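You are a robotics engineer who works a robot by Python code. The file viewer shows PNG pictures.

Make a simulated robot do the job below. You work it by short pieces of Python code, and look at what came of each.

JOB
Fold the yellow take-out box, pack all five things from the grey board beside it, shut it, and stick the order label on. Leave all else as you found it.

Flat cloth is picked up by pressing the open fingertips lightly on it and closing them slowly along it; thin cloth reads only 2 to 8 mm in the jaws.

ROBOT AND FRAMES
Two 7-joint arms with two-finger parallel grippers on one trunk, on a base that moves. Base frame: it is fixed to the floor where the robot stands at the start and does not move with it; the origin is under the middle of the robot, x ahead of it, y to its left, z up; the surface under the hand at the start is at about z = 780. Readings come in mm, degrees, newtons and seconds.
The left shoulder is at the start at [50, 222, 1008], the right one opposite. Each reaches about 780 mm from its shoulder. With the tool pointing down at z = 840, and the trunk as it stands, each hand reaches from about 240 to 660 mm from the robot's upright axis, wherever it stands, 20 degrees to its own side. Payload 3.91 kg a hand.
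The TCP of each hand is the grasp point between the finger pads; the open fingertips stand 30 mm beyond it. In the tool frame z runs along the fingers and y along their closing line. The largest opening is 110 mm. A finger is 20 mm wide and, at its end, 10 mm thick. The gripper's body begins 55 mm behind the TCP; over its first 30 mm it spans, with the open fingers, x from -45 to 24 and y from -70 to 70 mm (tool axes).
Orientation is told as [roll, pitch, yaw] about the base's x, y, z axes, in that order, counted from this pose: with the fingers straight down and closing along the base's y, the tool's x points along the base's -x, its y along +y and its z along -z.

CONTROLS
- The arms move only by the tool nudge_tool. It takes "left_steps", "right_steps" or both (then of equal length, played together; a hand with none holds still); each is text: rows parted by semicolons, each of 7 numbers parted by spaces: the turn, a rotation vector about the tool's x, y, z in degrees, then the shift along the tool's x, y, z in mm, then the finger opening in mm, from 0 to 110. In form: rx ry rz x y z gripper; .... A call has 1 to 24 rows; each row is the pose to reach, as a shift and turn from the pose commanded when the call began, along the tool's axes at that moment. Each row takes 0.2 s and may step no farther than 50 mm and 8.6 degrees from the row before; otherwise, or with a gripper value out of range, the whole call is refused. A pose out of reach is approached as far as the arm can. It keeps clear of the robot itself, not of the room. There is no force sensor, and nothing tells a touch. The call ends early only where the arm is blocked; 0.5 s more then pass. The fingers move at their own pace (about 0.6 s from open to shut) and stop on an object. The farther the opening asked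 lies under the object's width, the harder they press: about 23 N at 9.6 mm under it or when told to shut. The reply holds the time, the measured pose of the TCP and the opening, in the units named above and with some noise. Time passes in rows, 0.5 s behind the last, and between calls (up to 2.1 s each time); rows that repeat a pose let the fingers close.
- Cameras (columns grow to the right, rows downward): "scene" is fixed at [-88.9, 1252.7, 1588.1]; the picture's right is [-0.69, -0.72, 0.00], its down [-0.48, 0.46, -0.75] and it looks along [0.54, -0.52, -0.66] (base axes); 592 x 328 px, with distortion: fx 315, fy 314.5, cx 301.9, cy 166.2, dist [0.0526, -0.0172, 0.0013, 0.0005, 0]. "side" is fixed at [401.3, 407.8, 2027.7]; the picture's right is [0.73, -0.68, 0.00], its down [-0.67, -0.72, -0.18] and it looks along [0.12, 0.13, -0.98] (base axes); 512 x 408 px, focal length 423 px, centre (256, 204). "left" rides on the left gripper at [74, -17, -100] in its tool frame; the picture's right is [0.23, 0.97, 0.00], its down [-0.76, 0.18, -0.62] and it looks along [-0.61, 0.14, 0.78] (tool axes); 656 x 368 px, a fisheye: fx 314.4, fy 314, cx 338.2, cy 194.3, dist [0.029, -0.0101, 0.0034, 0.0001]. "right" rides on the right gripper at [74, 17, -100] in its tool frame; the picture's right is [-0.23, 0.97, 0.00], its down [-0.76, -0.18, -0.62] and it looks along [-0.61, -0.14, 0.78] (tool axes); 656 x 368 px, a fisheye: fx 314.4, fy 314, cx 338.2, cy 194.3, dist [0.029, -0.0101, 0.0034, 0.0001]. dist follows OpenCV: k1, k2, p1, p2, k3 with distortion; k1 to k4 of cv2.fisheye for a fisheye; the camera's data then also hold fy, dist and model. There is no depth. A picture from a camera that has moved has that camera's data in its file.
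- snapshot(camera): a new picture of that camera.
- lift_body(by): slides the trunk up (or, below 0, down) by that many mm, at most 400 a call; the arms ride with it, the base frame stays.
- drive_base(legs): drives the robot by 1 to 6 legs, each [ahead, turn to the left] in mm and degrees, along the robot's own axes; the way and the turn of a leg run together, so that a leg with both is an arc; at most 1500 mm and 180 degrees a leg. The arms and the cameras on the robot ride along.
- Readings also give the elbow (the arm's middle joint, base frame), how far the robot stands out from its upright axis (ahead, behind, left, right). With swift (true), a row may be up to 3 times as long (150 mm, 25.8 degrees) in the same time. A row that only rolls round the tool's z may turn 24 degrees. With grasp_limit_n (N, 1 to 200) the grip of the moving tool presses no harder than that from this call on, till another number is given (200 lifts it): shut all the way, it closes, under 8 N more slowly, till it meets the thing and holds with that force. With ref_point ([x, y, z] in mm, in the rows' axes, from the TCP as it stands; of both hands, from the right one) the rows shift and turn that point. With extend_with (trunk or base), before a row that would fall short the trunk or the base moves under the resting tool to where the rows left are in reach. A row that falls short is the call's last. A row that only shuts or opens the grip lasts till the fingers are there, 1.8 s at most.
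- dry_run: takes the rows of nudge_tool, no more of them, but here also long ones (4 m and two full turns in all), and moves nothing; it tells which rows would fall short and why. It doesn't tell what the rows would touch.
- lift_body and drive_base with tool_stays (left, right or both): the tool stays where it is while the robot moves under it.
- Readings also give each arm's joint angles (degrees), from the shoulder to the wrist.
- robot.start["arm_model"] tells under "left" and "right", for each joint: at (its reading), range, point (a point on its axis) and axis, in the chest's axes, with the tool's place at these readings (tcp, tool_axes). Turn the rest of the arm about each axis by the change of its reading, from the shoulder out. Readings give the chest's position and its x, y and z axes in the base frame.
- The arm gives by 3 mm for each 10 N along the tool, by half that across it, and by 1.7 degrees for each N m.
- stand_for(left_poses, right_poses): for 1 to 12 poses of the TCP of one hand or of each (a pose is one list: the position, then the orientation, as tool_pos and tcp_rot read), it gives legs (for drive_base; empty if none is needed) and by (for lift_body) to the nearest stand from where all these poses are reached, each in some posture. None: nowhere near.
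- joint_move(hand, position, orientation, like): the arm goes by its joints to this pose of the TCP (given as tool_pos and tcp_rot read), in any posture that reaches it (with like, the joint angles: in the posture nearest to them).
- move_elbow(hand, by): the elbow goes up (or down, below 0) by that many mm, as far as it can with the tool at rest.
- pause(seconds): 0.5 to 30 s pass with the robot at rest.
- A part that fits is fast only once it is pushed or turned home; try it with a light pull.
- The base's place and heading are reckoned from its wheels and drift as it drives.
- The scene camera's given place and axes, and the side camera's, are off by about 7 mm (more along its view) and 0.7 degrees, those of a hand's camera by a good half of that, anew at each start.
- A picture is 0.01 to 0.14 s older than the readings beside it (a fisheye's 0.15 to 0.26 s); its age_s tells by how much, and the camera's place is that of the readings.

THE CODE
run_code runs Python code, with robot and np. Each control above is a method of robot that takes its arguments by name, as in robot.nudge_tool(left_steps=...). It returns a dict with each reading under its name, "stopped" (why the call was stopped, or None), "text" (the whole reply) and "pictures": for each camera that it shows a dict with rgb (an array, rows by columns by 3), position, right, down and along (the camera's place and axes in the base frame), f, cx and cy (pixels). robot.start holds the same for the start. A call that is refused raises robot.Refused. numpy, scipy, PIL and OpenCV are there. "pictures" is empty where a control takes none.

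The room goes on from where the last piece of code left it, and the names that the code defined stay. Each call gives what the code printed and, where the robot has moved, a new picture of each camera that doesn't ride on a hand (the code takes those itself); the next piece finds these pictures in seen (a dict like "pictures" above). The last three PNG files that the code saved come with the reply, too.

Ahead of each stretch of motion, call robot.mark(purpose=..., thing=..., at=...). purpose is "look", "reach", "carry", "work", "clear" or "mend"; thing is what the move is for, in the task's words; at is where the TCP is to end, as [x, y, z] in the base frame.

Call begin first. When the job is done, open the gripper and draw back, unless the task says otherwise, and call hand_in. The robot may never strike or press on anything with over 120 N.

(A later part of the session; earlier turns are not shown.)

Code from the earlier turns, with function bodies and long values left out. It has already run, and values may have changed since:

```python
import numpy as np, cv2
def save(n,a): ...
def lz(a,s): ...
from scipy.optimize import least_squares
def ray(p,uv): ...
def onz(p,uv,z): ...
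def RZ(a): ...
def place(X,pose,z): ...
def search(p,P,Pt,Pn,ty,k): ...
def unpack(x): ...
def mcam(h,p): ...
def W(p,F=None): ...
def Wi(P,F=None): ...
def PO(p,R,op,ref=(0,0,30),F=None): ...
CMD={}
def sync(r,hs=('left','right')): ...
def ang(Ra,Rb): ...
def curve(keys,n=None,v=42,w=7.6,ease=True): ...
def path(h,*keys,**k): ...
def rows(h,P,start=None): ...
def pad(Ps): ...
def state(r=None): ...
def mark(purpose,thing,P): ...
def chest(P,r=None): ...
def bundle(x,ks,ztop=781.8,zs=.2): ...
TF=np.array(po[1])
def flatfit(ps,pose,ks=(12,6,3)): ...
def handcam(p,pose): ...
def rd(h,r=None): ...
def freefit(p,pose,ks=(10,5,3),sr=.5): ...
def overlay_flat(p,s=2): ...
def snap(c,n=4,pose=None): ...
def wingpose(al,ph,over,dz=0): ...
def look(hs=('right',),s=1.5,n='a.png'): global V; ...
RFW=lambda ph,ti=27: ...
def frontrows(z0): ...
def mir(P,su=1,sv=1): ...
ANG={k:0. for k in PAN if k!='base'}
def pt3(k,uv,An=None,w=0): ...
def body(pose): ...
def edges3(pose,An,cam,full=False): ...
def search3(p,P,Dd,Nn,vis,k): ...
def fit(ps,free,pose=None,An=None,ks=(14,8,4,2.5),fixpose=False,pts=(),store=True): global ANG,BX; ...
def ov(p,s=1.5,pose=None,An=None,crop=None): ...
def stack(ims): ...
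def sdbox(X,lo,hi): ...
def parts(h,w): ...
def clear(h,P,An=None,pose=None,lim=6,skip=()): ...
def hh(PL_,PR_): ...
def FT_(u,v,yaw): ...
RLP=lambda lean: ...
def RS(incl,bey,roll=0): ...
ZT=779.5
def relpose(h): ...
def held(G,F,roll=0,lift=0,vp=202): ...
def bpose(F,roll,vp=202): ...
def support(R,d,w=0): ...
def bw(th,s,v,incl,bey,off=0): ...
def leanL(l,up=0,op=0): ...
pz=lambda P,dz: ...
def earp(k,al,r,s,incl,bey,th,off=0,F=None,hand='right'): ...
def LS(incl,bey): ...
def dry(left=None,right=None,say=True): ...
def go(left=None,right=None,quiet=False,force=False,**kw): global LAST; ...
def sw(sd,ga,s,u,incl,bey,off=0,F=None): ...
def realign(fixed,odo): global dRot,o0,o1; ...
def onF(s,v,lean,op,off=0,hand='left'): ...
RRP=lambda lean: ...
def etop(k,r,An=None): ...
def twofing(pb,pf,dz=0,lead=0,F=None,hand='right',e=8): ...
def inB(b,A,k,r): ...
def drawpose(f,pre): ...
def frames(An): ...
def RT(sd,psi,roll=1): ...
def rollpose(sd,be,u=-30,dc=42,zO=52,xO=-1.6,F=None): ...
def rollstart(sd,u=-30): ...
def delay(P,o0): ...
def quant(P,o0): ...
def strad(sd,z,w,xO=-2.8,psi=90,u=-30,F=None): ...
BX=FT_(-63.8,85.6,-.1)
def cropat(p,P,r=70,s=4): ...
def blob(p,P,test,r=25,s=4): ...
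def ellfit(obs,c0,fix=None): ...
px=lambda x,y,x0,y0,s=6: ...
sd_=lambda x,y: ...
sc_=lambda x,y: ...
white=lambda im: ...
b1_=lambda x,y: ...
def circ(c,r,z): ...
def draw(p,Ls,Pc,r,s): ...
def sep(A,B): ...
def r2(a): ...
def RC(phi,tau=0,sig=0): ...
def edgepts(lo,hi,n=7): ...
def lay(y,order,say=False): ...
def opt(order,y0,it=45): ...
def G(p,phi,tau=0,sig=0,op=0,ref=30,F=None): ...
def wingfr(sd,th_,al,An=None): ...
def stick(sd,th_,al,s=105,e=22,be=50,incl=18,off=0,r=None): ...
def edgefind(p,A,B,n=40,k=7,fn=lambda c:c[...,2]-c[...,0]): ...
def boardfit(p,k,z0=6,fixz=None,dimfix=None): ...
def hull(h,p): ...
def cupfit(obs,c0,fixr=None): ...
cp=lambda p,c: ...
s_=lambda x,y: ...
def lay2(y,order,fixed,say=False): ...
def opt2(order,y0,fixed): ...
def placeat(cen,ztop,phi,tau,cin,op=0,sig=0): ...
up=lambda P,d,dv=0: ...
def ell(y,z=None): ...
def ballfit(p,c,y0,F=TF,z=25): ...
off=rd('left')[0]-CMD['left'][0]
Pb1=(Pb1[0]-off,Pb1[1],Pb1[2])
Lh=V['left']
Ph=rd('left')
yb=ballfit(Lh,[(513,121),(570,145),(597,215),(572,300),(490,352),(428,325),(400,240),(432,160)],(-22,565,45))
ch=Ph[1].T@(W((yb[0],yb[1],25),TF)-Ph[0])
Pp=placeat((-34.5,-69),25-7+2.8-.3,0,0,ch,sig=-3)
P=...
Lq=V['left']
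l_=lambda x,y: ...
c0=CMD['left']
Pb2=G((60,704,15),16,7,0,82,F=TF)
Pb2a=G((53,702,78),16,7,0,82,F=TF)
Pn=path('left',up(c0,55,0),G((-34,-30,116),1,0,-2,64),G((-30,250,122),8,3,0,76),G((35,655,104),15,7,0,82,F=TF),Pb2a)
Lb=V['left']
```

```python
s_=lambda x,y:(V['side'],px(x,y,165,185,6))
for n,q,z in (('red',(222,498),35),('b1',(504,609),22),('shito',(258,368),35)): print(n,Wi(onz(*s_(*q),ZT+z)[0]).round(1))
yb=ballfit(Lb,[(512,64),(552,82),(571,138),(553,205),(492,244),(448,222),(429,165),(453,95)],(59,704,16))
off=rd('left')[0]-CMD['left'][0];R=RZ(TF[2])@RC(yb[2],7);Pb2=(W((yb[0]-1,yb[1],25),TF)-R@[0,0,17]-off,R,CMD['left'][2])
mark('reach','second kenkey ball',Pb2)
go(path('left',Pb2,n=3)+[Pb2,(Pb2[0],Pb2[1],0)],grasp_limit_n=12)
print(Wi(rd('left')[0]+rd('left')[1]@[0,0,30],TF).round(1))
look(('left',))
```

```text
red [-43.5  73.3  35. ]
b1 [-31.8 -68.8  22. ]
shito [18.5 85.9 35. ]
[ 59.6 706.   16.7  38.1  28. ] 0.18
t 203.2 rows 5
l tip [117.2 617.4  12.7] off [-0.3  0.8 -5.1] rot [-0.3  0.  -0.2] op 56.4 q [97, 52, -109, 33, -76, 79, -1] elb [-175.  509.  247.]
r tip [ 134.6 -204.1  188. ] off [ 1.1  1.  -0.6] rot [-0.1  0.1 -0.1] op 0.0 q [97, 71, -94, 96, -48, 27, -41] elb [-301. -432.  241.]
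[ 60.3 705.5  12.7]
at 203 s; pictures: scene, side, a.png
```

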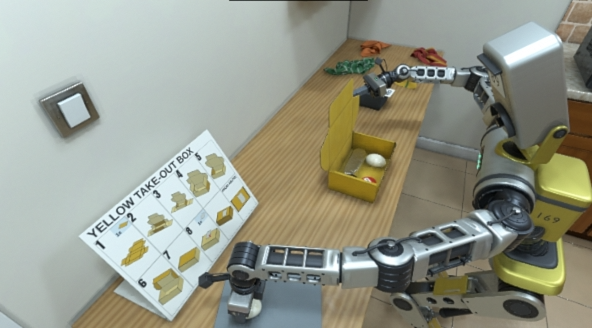

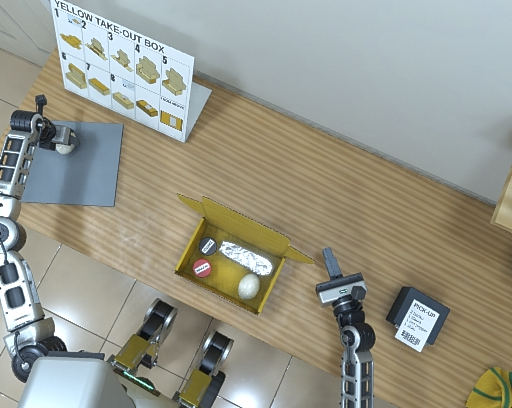

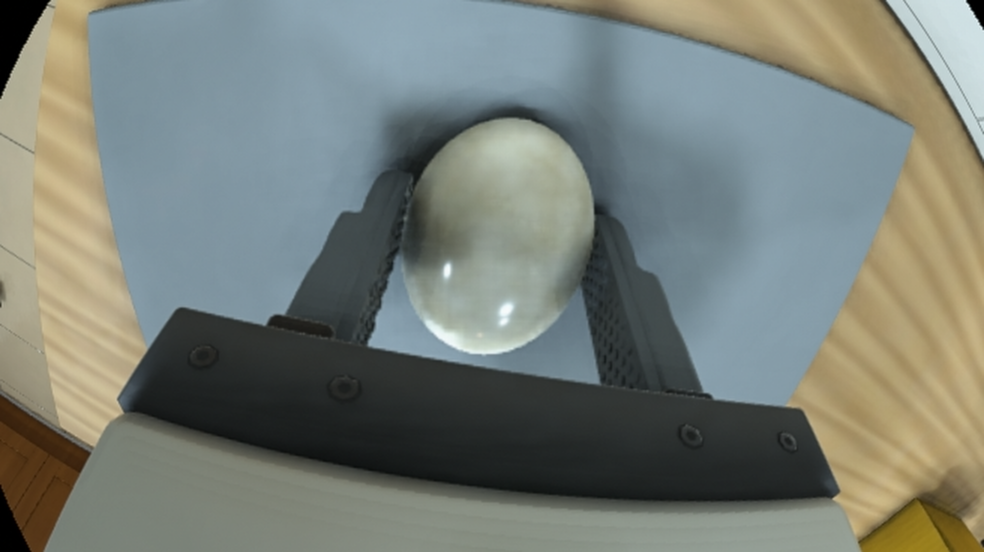

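```python
Lh=V['left'];Ph=rd('left')
yb=ballfit(Lh,[(510,117),(568,142),(595,215),(570,300),(486,354),(428,328),(400,240),(432,158)],(59,705,16))
ch=Ph[1].T@(W((yb[0],yb[1],25),TF)-Ph[0]);print(ch.round(1));ch[1]=0
Pp=placeat((-33.5,3),25-7+2.8-.3,0,5.5,ch);print(Wi(Pp[0]+Pp[1]@[0,0,30]).round(1))
P=path('left',G((52,697,62),16,7,0,0,F=TF),G((5,580,110),12,7,0,0,F=TF),G((-38,170,121),3,6,0,0),pz(Pp,100),pz(Pp,48),pz(Pp,10))+[pz(Pp,3),Pp]
print(len(P),[(i,c) for i,c in enumerate(clear('left',(p[0],p[1],57),lim=8) for p in P) if c])
for p in P[-8:]: print(Wi(p[0]+p[1]@ch).round())
mark('carry','second kenkey ball',Pp)
go(P)
go([(P[-1][0],P[-1][1],62)])
look(('left','right'))
```

```text
[ 56.9 705.4  16.2  38.4  28.2] 0.13
[-1.8 -0.8 17.4]
[-30.5   3.    8.1]
24 [(22, ['body/F 8']), (23, ['f+tip/base 5', 'f+tip/table 7', 'f-tip/base 5', 'f-tip/table 7', 'body/F 6'])]
[-41.  55. 130.]
[-36.  18. 126.]
[-34.   3. 121.]
[-34.   3.  86.]
[-34.   3.  47.]
[-34.   3.  30.]
[-34.   3.  24.]
[-34.   3.  20.]
t 208.3 rows 24
l tip [-31.1   3.8   8.2] off [-0.5  1.   0.1] rot [-0.5  0.1  0.1] op 56.3 q [108, 3, -110, 92, -77, 70, 86] elb [-96. 276. 313.]
r tip [ 134.7 -204.2  187.9] off [ 1.2  1.  -0.7] rot [-0.1  0.1 -0.1] op 0.0 q [97, 71, -94, 96, -49, 27, -41] elb [-298. -431.  241.]
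t 209.6 rows 1
l tip [-31.3   3.8   8.5] off [-0.8  1.   0.4] rot [-0.5  0.1  0.1] op 61.4 q [108, 3, -110, 92, -77, 70, 86] elb [-93. 277. 314.]
r tip [ 134.7 -204.   188. ] off [ 1.1  1.1 -0.6] rot [-0.1  0.1 -0.1] op 0.0 q [97, 71, -94, 96, -49, 27, -41] elb [-298. -431.  241.]
at 210 s; pictures: scene, side, a.png
```

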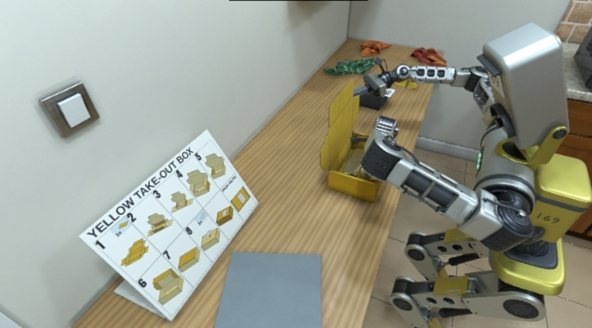

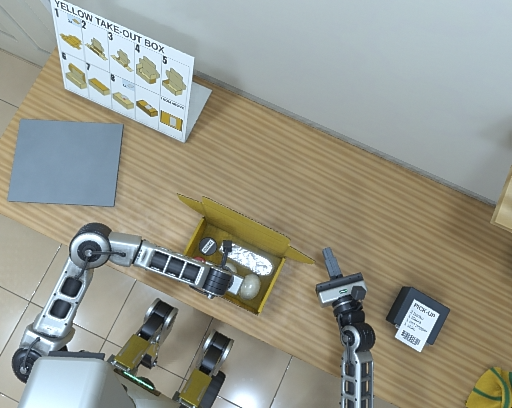

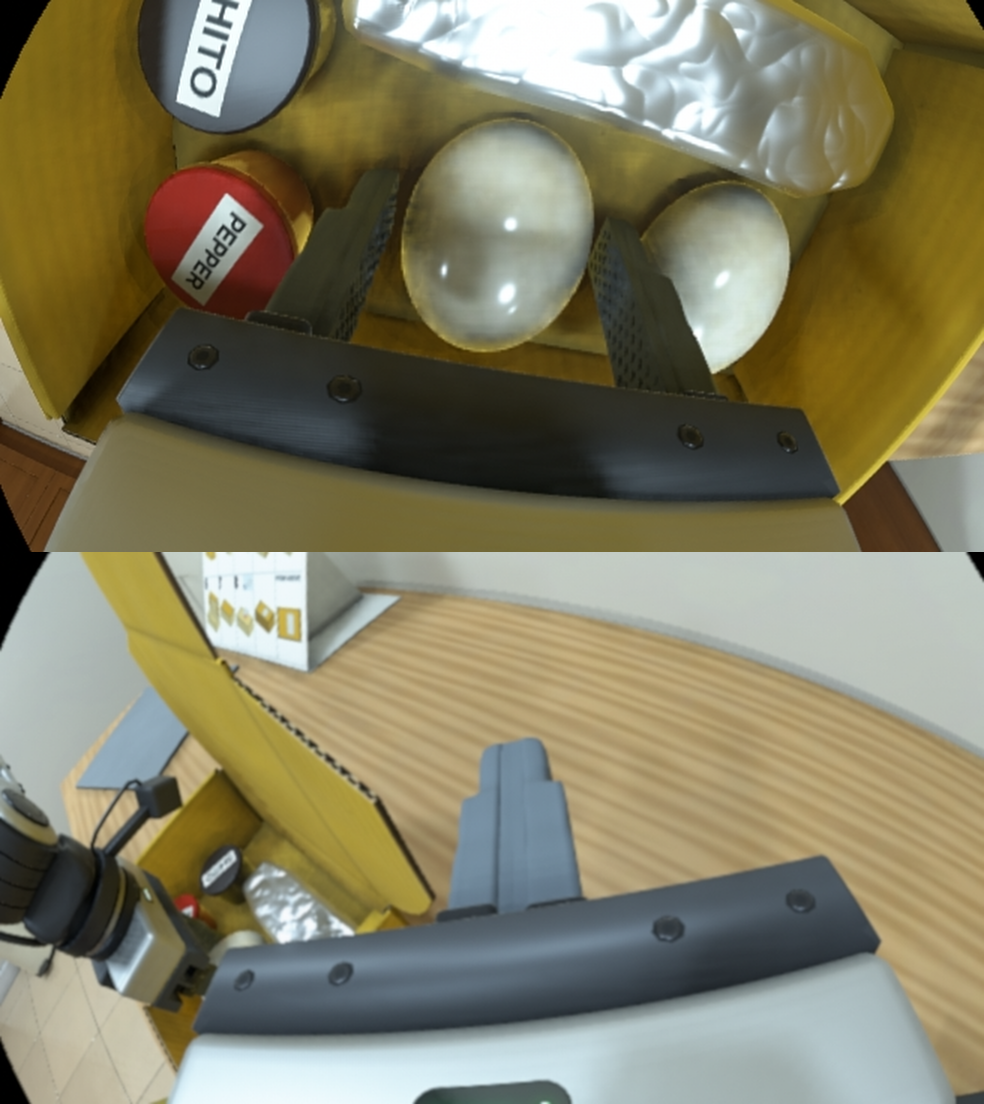

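```python
c0=CMD['left'];Lw=stick('L',0,96,off=20)
Pn=path('left',up(c0,58,0),G((-42,50,120),-3,10,0,55),PO((-10,185,152),LS(62,-72),25),PO((60,228,178),LS(36,-55),0),Lw)
print(len(Pn),[(i,c) for i,c in enumerate(clear('left',p,lim=12) for p in Pn) if c]);dry(Pn)
mark('reach','left wing of the lid',Lw)
Pn=quant(Pn,62);Pn[-1]=Lw
go(Pn,grasp_limit_n=200)
look(('left','right'))
po,A2=fit([V['side'],V['scene'],V['right'],V['left']],['F','B','lid','wL','wR','tuck'],store=False);print(Wi([*po[:2],ZT]),po[2]-BX[2])
save('a.png',stack([ov(V['left'],1.5,po,A2),ov(V['right'],1.5,po,A2)]))
save('b.png',ov(V['side'],6,po,A2,crop=(165,185,335,325)))
```

```text
15 []
dry 15 every row is in reach
t 213.1 rows 15
l tip [127.7 200.3 187.2] off [-2.   1.1 -1.3] rot [-0.2  0.  -0.4] op 0.0 q [109, 64, -107, 113, -114, 18, 34] elb [-231.  543.  266.]
r tip [ 134.5 -204.1  188.3] off [ 1.   1.  -0.3] rot [-0.1  0.1 -0.1] op 0.0 q [98, 71, -94, 96, -49, 27, -41] elb [-303. -432.  241.]
['si', 'sc', 'ri', 'le'] [125, 109, 121, 130] T [-60.4  91.1] -0.7 [] {'F': (84.8, 62), 'B': (93.3, 51), 'lid': (-11.8, 55), 'wL': (-0.6, 42), 'wR': (0.4, 52), 'tuck': (5.6, 123)} med 0.82
[1.39285617 2.11451204 0.        ] -0.2501404476768023
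at 213 s; pictures: scene, side, a.png, b.png
```

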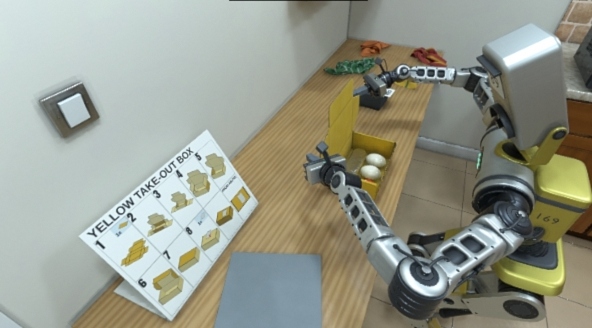

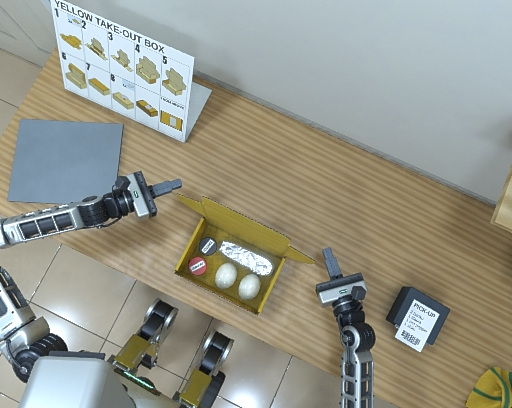

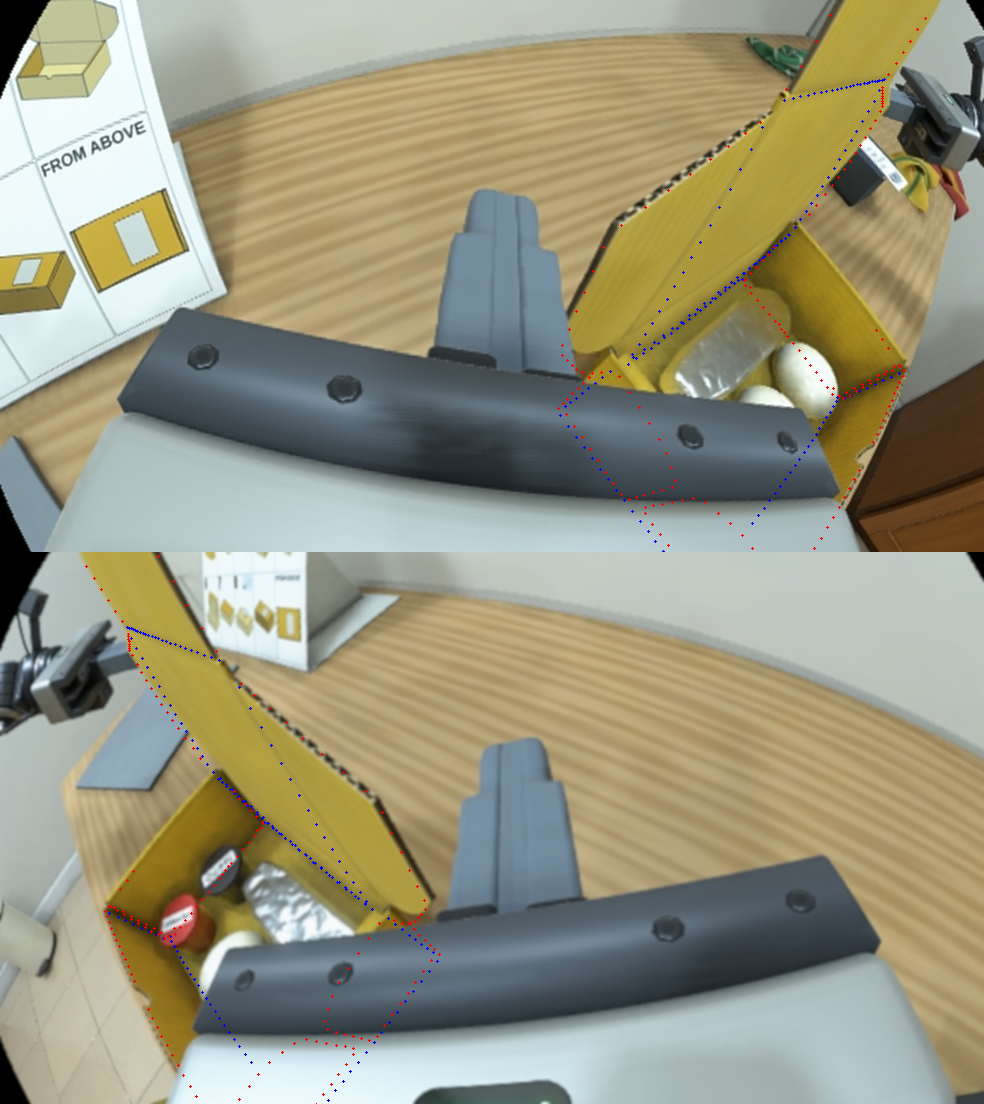

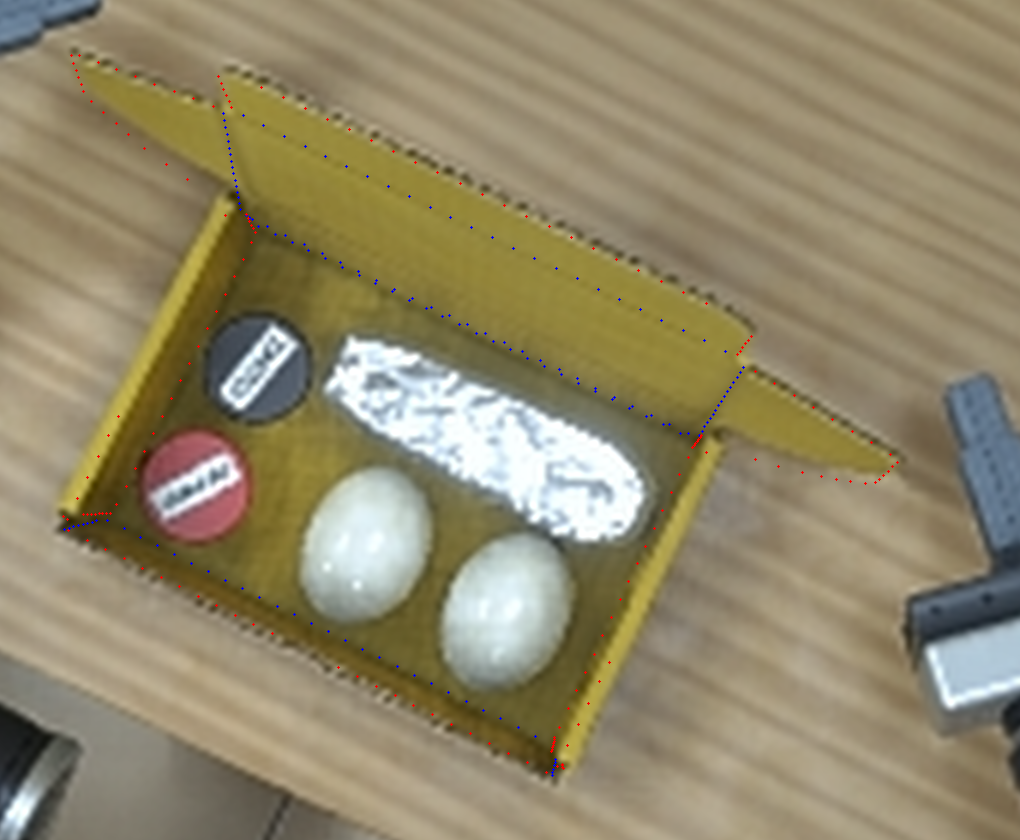

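```python
s_=lambda x,y:(V['side'],px(x,y,165,185,6))
for n,q,z in (('red',(196,487),35),('shito',(258,368),35),('left foot',(150,445),2.8),('left foot',(238,275),2.8),('left top in',(78,515),86),('left top in',(236,200),86),('right top in',(560,762),86),('right top in',(712,440),86),('right top out',(572,770),86),('left top out',(60,505),86),('front top',(66,527),84),('front top',(556,777),84)): print(n,Wi(onz(*s_(*q),ZT+z)[0]).round(1))
An0=dict(ANG);An0.update(B=90,F=87,lid=-7,tuck=2,wL=0,wR=0)
for ps in (['left'],['right'],['left','right'],['side','scene']):
    po,A2=fit([V[c] for c in ps],['F','lid','wL','wR','tuck'],An=An0,store=False)
    e=[Wi(W(pt3('w'+sd,(164.13+105,sg*190.5),A2),po)).round(1) for sd,sg in (('L',1),('R',-1))];print('   ',Wi([*po[:2],ZT]).round(1),round(po[2]-BX[2],2),e)
save('a.png',lz(V['right']['rgb'][190:300,60:200],7))
```

```text
red [-44.3  86.7  35. ]
shito [18.5 85.9 35. ]
left foot [-36.9 120.5   2.8]
left foot [ 55.7 119.9   2.8]
left top in [-77.3 121.8  86. ]
left top in [ 81.6 123.3  86. ]
right top in [ -79.9 -121.    86. ]
right top in [  78.  -121.3   86. ]
right top out [ -80.7 -127.3   86. ]
left top out [-76.9 131.2  86. ]
front top [-84.5 124.5  84. ]
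front top [ -86.6 -122.3   84. ]
['le'] [146] T [-59.3  83.6] -1.35 [] {'F': (84.1, 16), 'lid': (-6.5, 5), 'wL': (-0.3, 19), 'wR': (0.9, 24), 'tuck': (5.9, 31)} med 0.68
    [ 2.5 -5.4  0. ] -0.9 [array([ 99.1, 183.6, 188.4]), array([  91.5, -197.3,  188.6])]
['ri'] [142] T [-64.2  97.3] -1.57 [] {'F': (87.2, 21), 'lid': (-8.1, 24), 'wL': (-1.7, 12), 'wR': (-1.2, 11), 'tuck': (3.9, 27)} med 0.61
    [-2.5  8.2  0. ] -1.12 [array([ 99.5, 196.8, 187.8]), array([  91.4, -184.1,  187.9])]
['le', 'ri'] [149, 112] T [-59.1  86.2] -1.35 [] {'F': (83.5, 34), 'lid': (-5.9, 8), 'wL': (1.0, 39), 'wR': (1.6, 45), 'tuck': (4.0, 57)} med 0.8
    [ 2.7 -2.8  0. ] -0.9 [array([ 96.7, 186.2, 188.7]), array([  89.9, -194.7,  188.8])]
['si', 'sc'] [124, 115] T [-61.4  91.5] -0.78 [] {'F': (85.6, 29), 'lid': (-6.9, 3), 'wL': (-2.4, 21), 'wR': (-0.9, 39), 'tuck': (3.8, 77)} med 0.62
    [0.4 2.5 0. ] -0.33 [array([ 98.6, 192.4, 188. ]), array([  94.5, -188.5,  188.2])]
at 213 s; pictures: a.png
```

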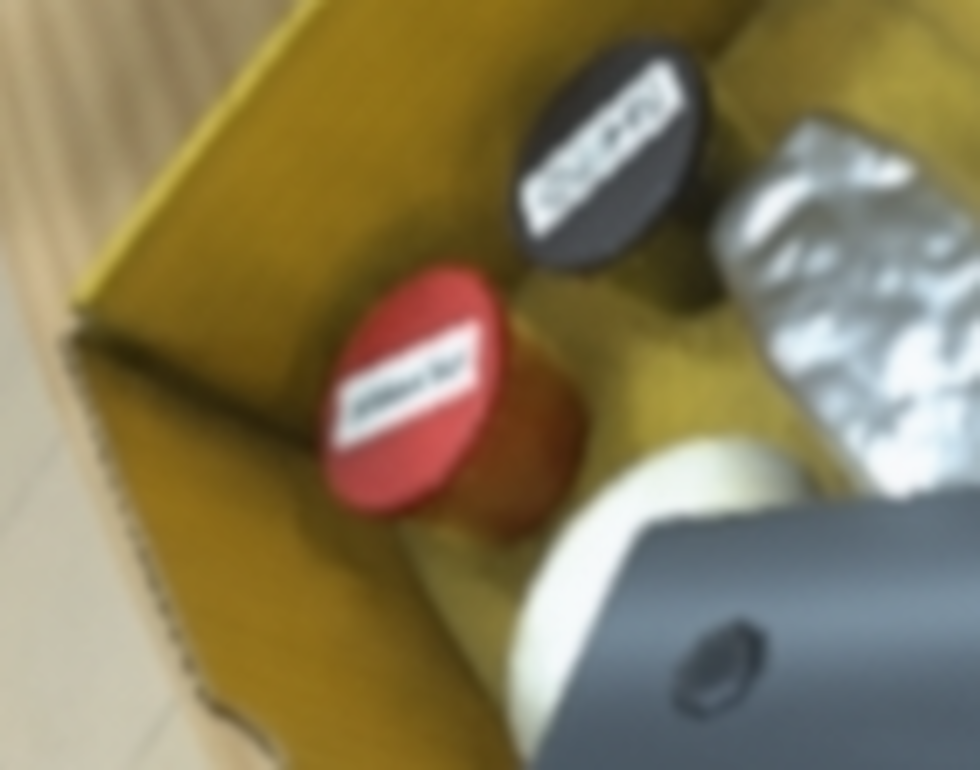

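```python
BX[:2]=W((0.3,1.2,0))[:2];BX[2]-=0.6;ANG.update(B=90,F=86.5,lid=-7,tuck=3,wL=-1,wR=0)
S0,E0=110,24
def wp(sd,th_,al,be=50,incl=18,off=0,ds=0,dr=0):
    if th_<50: return stick(sd,th_,al,S0,E0,50,incl,off)
    return stick(sd,th_,al,S0+9+ds,E0,be,incl,off,r=73.7-E0-2.9+dr)
AA=lambda al,wl,wr=None,t=3:{'lid':90-al,'wL':wl,'wR':wl if wr is None else wr,'tuck':t}
T1=[(0,97,9),(0,97,2),(6,96.5,0),(16,96,0),(27,95.5,0),(38,95,0),(49,94.5,0)]
T2=[(60,94,50),(71,93,49),(81,92,46),(90,90,42),(96,87,38)]
T3=[(97,81,34),(97,73,30),(97,65,27),(97,57,24),(97,50,22),(96,45,20),(94,41,20)]
WP={}
for sd,h in (('L','left'),('R','right')):
    WP[h]=[[wp(sd,t,a,off=o) for t,a,o in T1],[wp(sd,t,a,be) for t,a,be in T2],[wp(sd,t,a,be) for t,a,be in T3]]
    for p,(t,a,_) in zip(sum(WP[h],[]),T1+T2+T3): print(sd,t,a,Wi(p[0]+p[1]@[0,0,30]).round(1),clear(h,p,AA(a,t),lim=10))
dry(sum(WP['left'],[]),sum(WP['right'],[]))
```

```text
L 0 97 [126.8 189.7 193.1] ['f+tip/wL 8', 'f+/wL 4']
L 0 97 [122.3 184.3 193.1] ['f+tip/wL 1', 'f+/wL -0']
L 6 96.5 [112.4 182.5 194.1] ['f+tip/wL -1', 'f+/wL -0', 'f-tip/wL 9', 'f-/wL 9']
L 16 96 [ 98.8 180.3 195.5] ['f+tip/wL -1', 'f+/wL -0', 'f-tip/wL 9', 'f-/wL 9']
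L 27 95.5 [ 84.7 175.4 196.7] ['f+tip/wL -1', 'f+/wL -0', 'f-tip/wL 9', 'f-/wL 9']
L 38 95 [ 71.7 168.  197.6] ['f+tip/wL -0', 'f+/wL -0', 'f-tip/wL 10', 'f-/wL 10']
L 49 94.5 [ 60.3 158.5 198.1] ['f+tip/wL -0', 'f+/wL 0', 'f-tip/wL 10', 'f-/wL 10']
L 60 94 [ 53.8 150.6 196.6] ['f+tip/wL 0', 'f+/wL 1']
L 71 93 [ 47.9 142.5 196.2] ['f+tip/wL 1', 'f+/wL 7', 'f-tip/wL 10']
L 81 92 [ 44.1 134.4 195.6] ['f+tip/wL 1', 'f-tip/wL 9']
L 90 90 [ 39.7 126.8 194.1] ['f+tip/wL 1', 'f-tip/wL 8']
L 96 87 [ 34.2 121.5 191.5] ['f+tip/wL 1', 'f-tip/wL 7']
L 97 81 [ 23.  120.3 185.3] ['f+tip/wL 1', 'f-tip/wL 6']
L 97 73 [  8.8 119.8 175.3] ['f+tip/wL 1', 'f-tip/wL 5']
L 97 65 [ -4.  119.5 163.2] ['f+tip/wL 1', 'f-tip/wL 4']
L 97 57 [-15.  119.1 149.5] ['f+tip/wL 2', 'f-tip/wL 5']
L 97 50 [-23.1 118.8 136.3] ['f+tip/wL 2', 'f-tip/wL 4']
L 96 45 [-27.8 119.3 126.2] ['f+tip/wL 2', 'f-tip/wL 4']
L 94 41 [-31.2 121.  117.9] ['f+tip/wL 2', 'f-tip/wL 4']
R 0 97 [ 126.8 -189.7  193.1] ['f-tip/wR 8', 'f-/wR 4']
R 0 97 [ 122.3 -184.3  193.1] ['f-tip/wR 1', 'f-/wR -0']
R 6 96.5 [ 112.4 -182.5  194.1] ['f+tip/wR 9', 'f+/wR 9', 'f-tip/wR -1', 'f-/wR -0']
R 16 96 [  98.8 -180.3  195.5] ['f+tip/wR 9', 'f+/wR 9', 'f-tip/wR -1', 'f-/wR -0']
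R 27 95.5 [  84.7 -175.4  196.7] ['f+tip/wR 9', 'f+/wR 9', 'f-tip/wR -1', 'f-/wR -0']
R 38 95 [  71.7 -168.   197.6] ['f+tip/wR 10', 'f+/wR 10', 'f-tip/wR -0', 'f-/wR -0']
R 49 94.5 [  60.3 -158.5  198.1] ['f+tip/wR 10', 'f+/wR 10', 'f-tip/wR -0', 'f-/wR 0']
R 60 94 [  53.8 -150.6  196.6] ['f-tip/wR 1', 'f-/wR 1']
R 71 93 [  47.9 -142.5  196.2] ['f+tip/wR 10', 'f-tip/wR 1', 'f-/wR 7']
R 81 92 [  44.1 -134.4  195.6] ['f+tip/wR 9', 'f-tip/wR 2']
R 90 90 [  39.7 -126.8  194.1] ['f+tip/wR 8', 'f-tip/wR 2']
R 96 87 [  34.2 -121.5  191.5] ['f+tip/wR 6', 'f-tip/wR 2']
R 97 81 [  23.  -120.3  185.3] ['f+tip/wR 5', 'f-tip/wR 2']
R 97 73 [   8.8 -119.8  175.3] ['f+tip/wR 4', 'f-tip/wR 2']
R 97 65 [  -4.  -119.5  163.2] ['f+tip/wR 4', 'f-tip/wR 2']
R 97 57 [ -15.  -119.1  149.5] ['f+tip/wR 4', 'f-tip/wR 2']
R 97 50 [ -23.1 -118.8  136.3] ['f+tip/wR 4', 'f-tip/wR 2']
R 96 45 [ -27.8 -119.3  126.2] ['f+tip/wR 4', 'f-tip/wR 1']
R 94 41 [ -31.2 -121.   117.9] ['f+tip/wR 4', 'f-tip/wR 2']
dry 19 every row is in reach
at 213 s; pictures: scene, side
```

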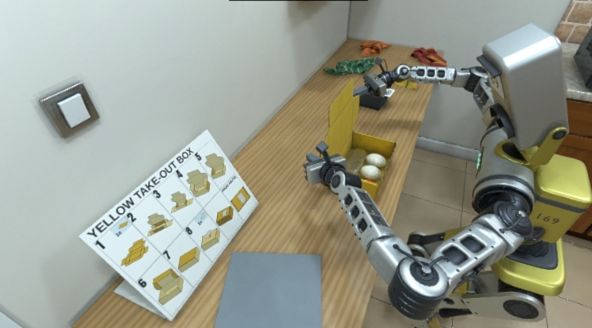

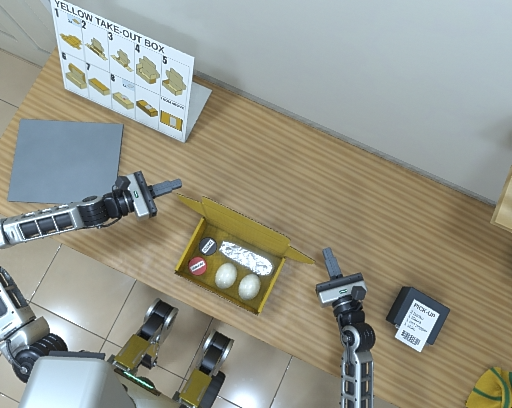

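```python
E0=23
for sd,h in (('L','left'),('R','right')): WP[h]=[[wp(sd,t,a,off=o) for t,a,o in T1],[wp(sd,t,a,be) for t,a,be in T2],[wp(sd,t,a,be) for t,a,be in T3]]
mark('work','both wings of the lid',WP['right'][2][-1])
go(WP['left'][0],WP['right'][0])
look(('left','right'))
ANG.update(AA(94.5,49))
po,A2=fit([V['side'],V['scene']],['lid','wL','wR'],store=False,ks=(24,14,8,4,2.5));print(Wi([*po[:2],ZT]),po[2]-BX[2])
save('a.png',stack([ov(V['left'],1.5),ov(V['right'],1.5)]))
save('b.png',ov(V['side'],5,crop=(150,170,350,325)))
```

```text
t 214.8 rows 7
l tip [ 59.9 162.3 197.8] off [ 0.3  3.2 -0.2] rot [-0.1  0.1 -0. ] op 0.0 q [103, 67, -96, 129, -132, 30, 53] elb [-245.  547.  255.]
r tip [  59.3 -159.2  196.8] off [-0.4  0.1 -1.1] rot [-0.2  0.1 -0.4] op 0.0 q [108, 80, -102, 120, -79, 22, -6] elb [-343. -451.  244.]
['si', 'sc'] [102, 125] T [-62.5  93.4] -0.65 [] {'lid': (-5.0, 2), 'wL': (44.7, 35), 'wR': (42.9, 45)} med 0.67
[-1.11287036  3.12773194  0.        ] 0.3978904855554717
at 215 s; pictures: scene, side, a.png, b.png
```

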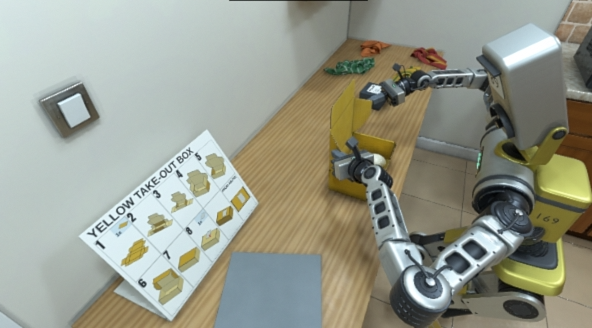

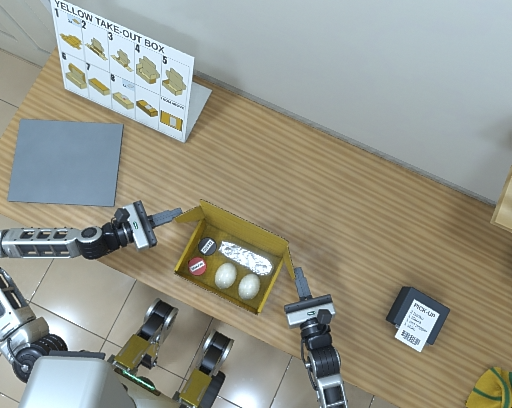

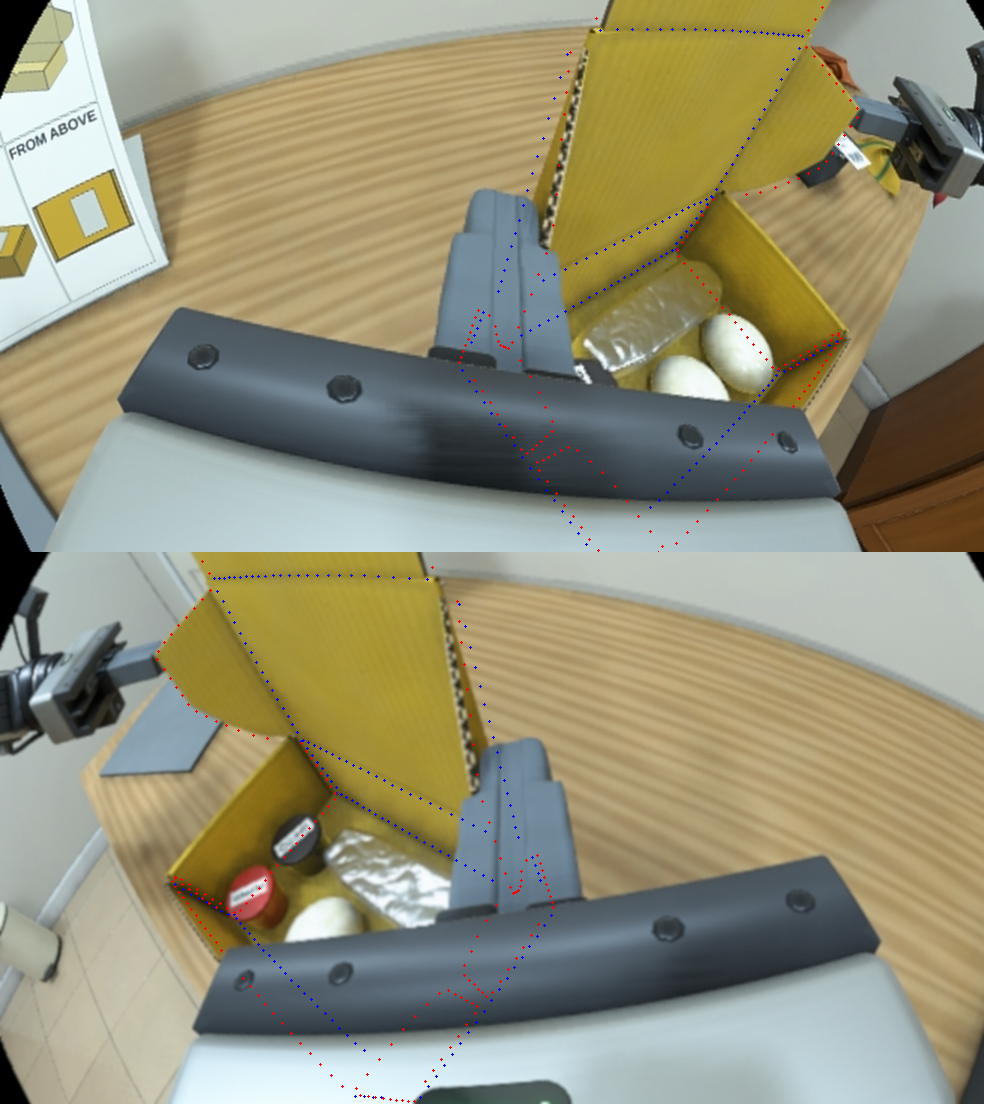

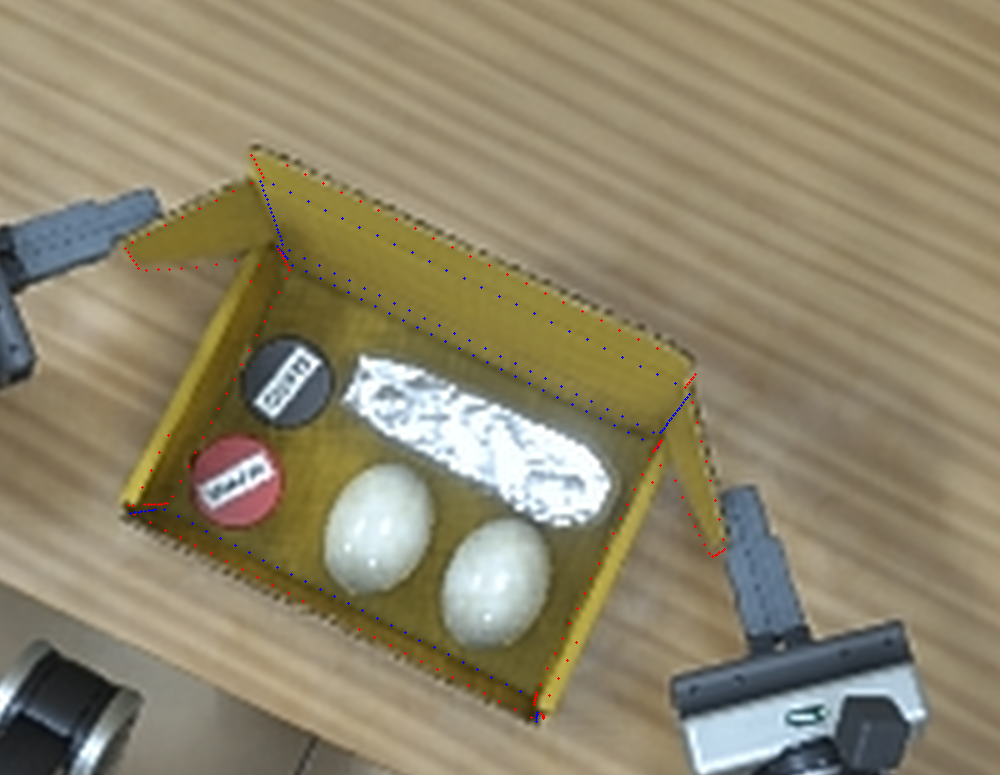

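```python
BX[:2]=W((-.5,.8,0))[:2]
T2=[(60,94,50),(71,93,49),(82,92,46),(91,90,42),(97,86,38),(98.5,80,34),(98.5,73,30)]
PL_=[wp('L',t,a,be) for t,a,be in T2];PR_=[wp('R',t,a,be) for t,a,be in T2]
go(PL_,PR_)
look(('left','right'))
ANG.update(AA(73,97))
po,A2=fit([V['side'],V['scene']],['lid','wL','wR'],store=False);print(Wi([*po[:2],ZT]),po[2]-BX[2])
save('a.png',stack([ov(V['left'],1.5),ov(V['right'],1.5)]))
save('b.png',ov(V['side'],5,crop=(150,170,350,325)))
save('c.png',ov(V['scene'],5,crop=(300,70,430,215)))
```

```text
t 216.6 rows 7
l tip [  8.1 121.9 175.6] off [0.1 3.5 0.3] rot [-0.7  0.1  0.1] op 0.0 q [114, 67, -114, 129, -96, 10, 12] elb [-251.  547.  279.]
r tip [   9.2 -118.9  176.4] off [ 1.1 -0.4  1.3] rot [ 0.2  0.1 -0.4] op 0.0 q [95, 81, -93, 119, -39, 30, -52] elb [-341. -451.  235.]
['si', 'sc'] [80, 90] T [-63.3  92.7] -0.18 [] {'lid': (12.9, 3), 'wL': (95.4, 32), 'wR': (90.7, 21)} med 0.66
[-1.40450251  1.62442359  0.        ] 0.872363645141661
at 217 s; pictures: scene, side, a.png, b.png, c.png
```

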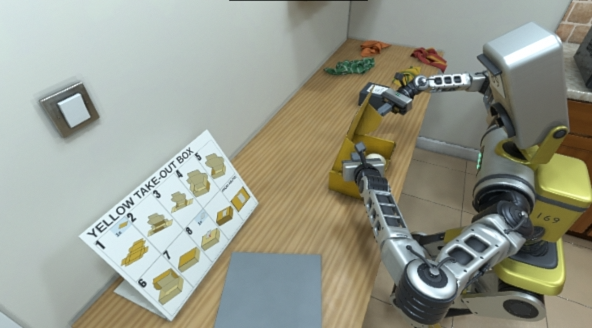

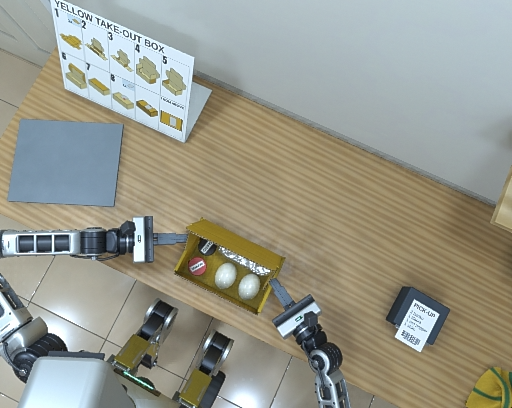

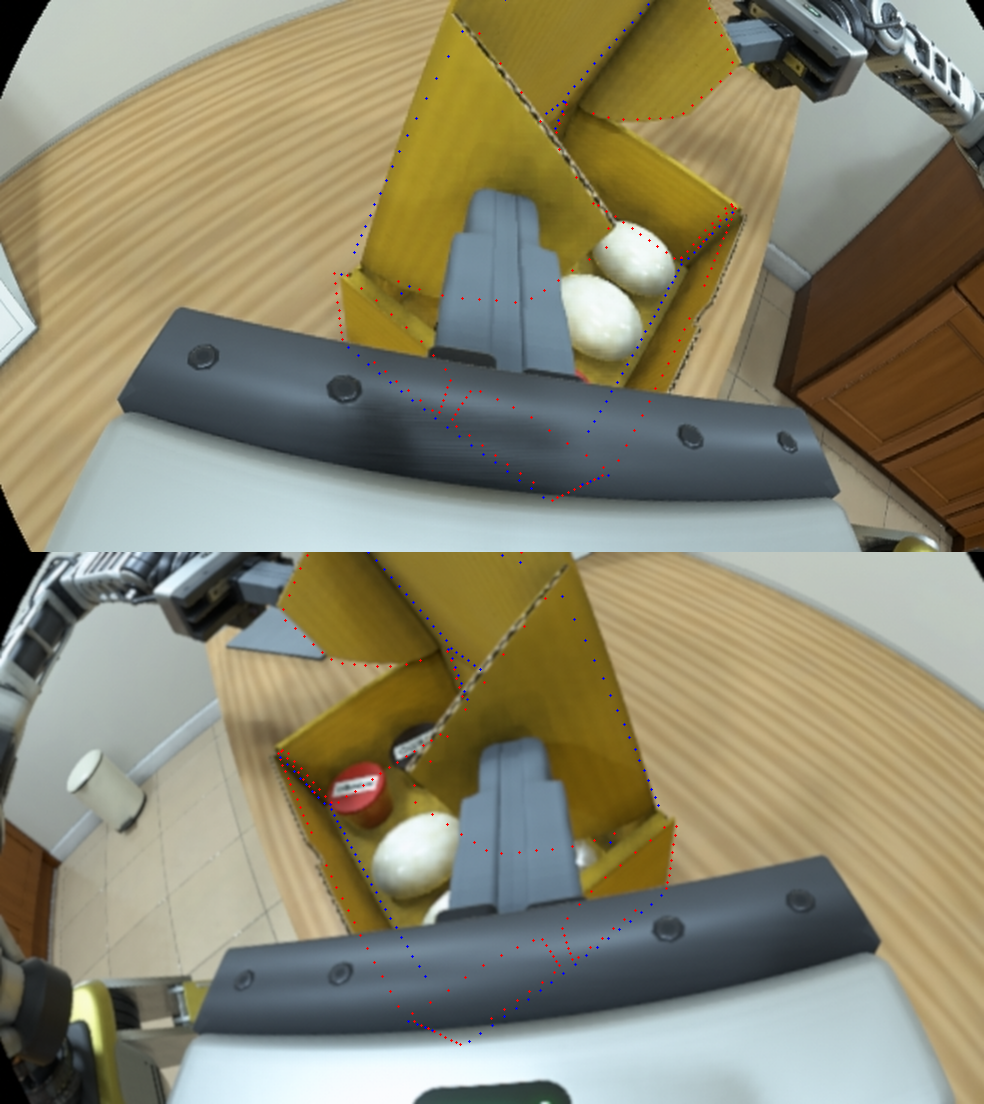

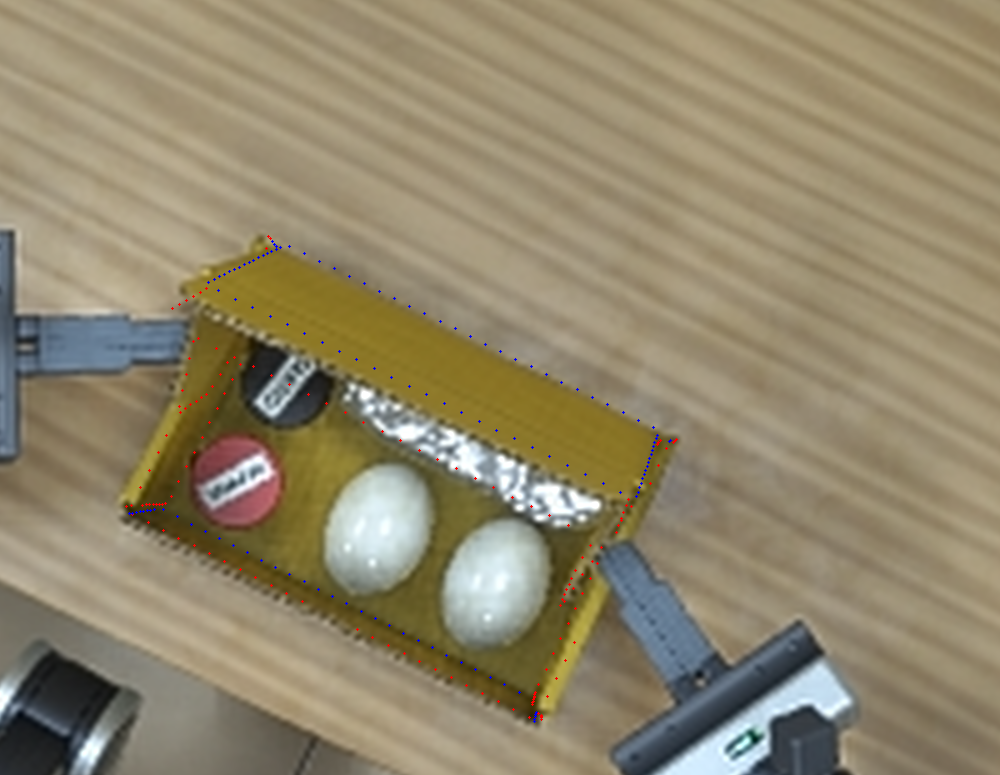

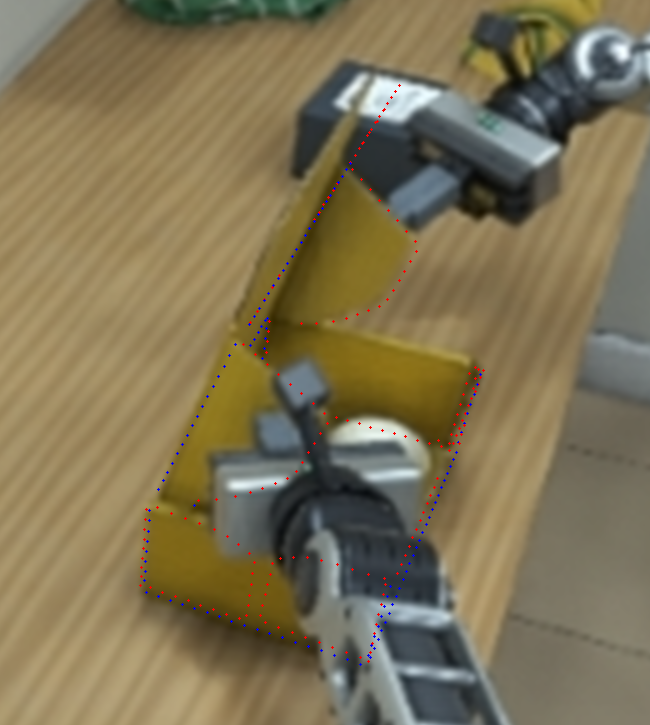

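```python
T3=[(98.5,67,28),(98.5,60,25),(98.5,53,22),(98,47,20),(97,42.5,20),(95.5,40,20)]
PL_=[wp('L',t,a,be) for t,a,be in T3];PR_=[wp('R',t,a,be) for t,a,be in T3]
go(PL_,PR_)
look(('left','right'))
ANG.update(AA(41,94,t=-2))
po,A2=fit([V['side'],V['scene']],['lid','tuck'],store=False);print(Wi([*po[:2],ZT]),po[2]-BX[2])
save('a.png',stack([ov(V['left'],1.5),ov(V['right'],1.5)]))
save('b.png',ov(V['side'],5,crop=(150,170,350,325)))
save('c.png',ov(V['scene'],5,crop=(300,70,430,215)))
```

```text
t 218.3 rows 6
l tip [-33.  121.  114.6] off [-0.5  1.5 -0.6] rot [-0.4  0.1 -0.1] op 0.0 q [87, 71, -98, 129, -56, 14, -43] elb [-263.  559.  220.]
r tip [ -32.2 -119.5  114.2] off [ 0.1  0.2 -0.7] rot [-0.2  0.2 -0.5] op 0.0 q [84, 83, -92, 118, -25, 37, -78] elb [-355. -455.  224.]
['si', 'sc'] [27, 34] T [-60.7  92.6] 0.55 [] {'lid': (45.4, 6), 'tuck': (47.6, 9)} med 0.72
[1.20224601 1.6445196  0.        ] 1.6020587486860798
at 218 s; pictures: scene, side, a.png, b.png, c.png
```

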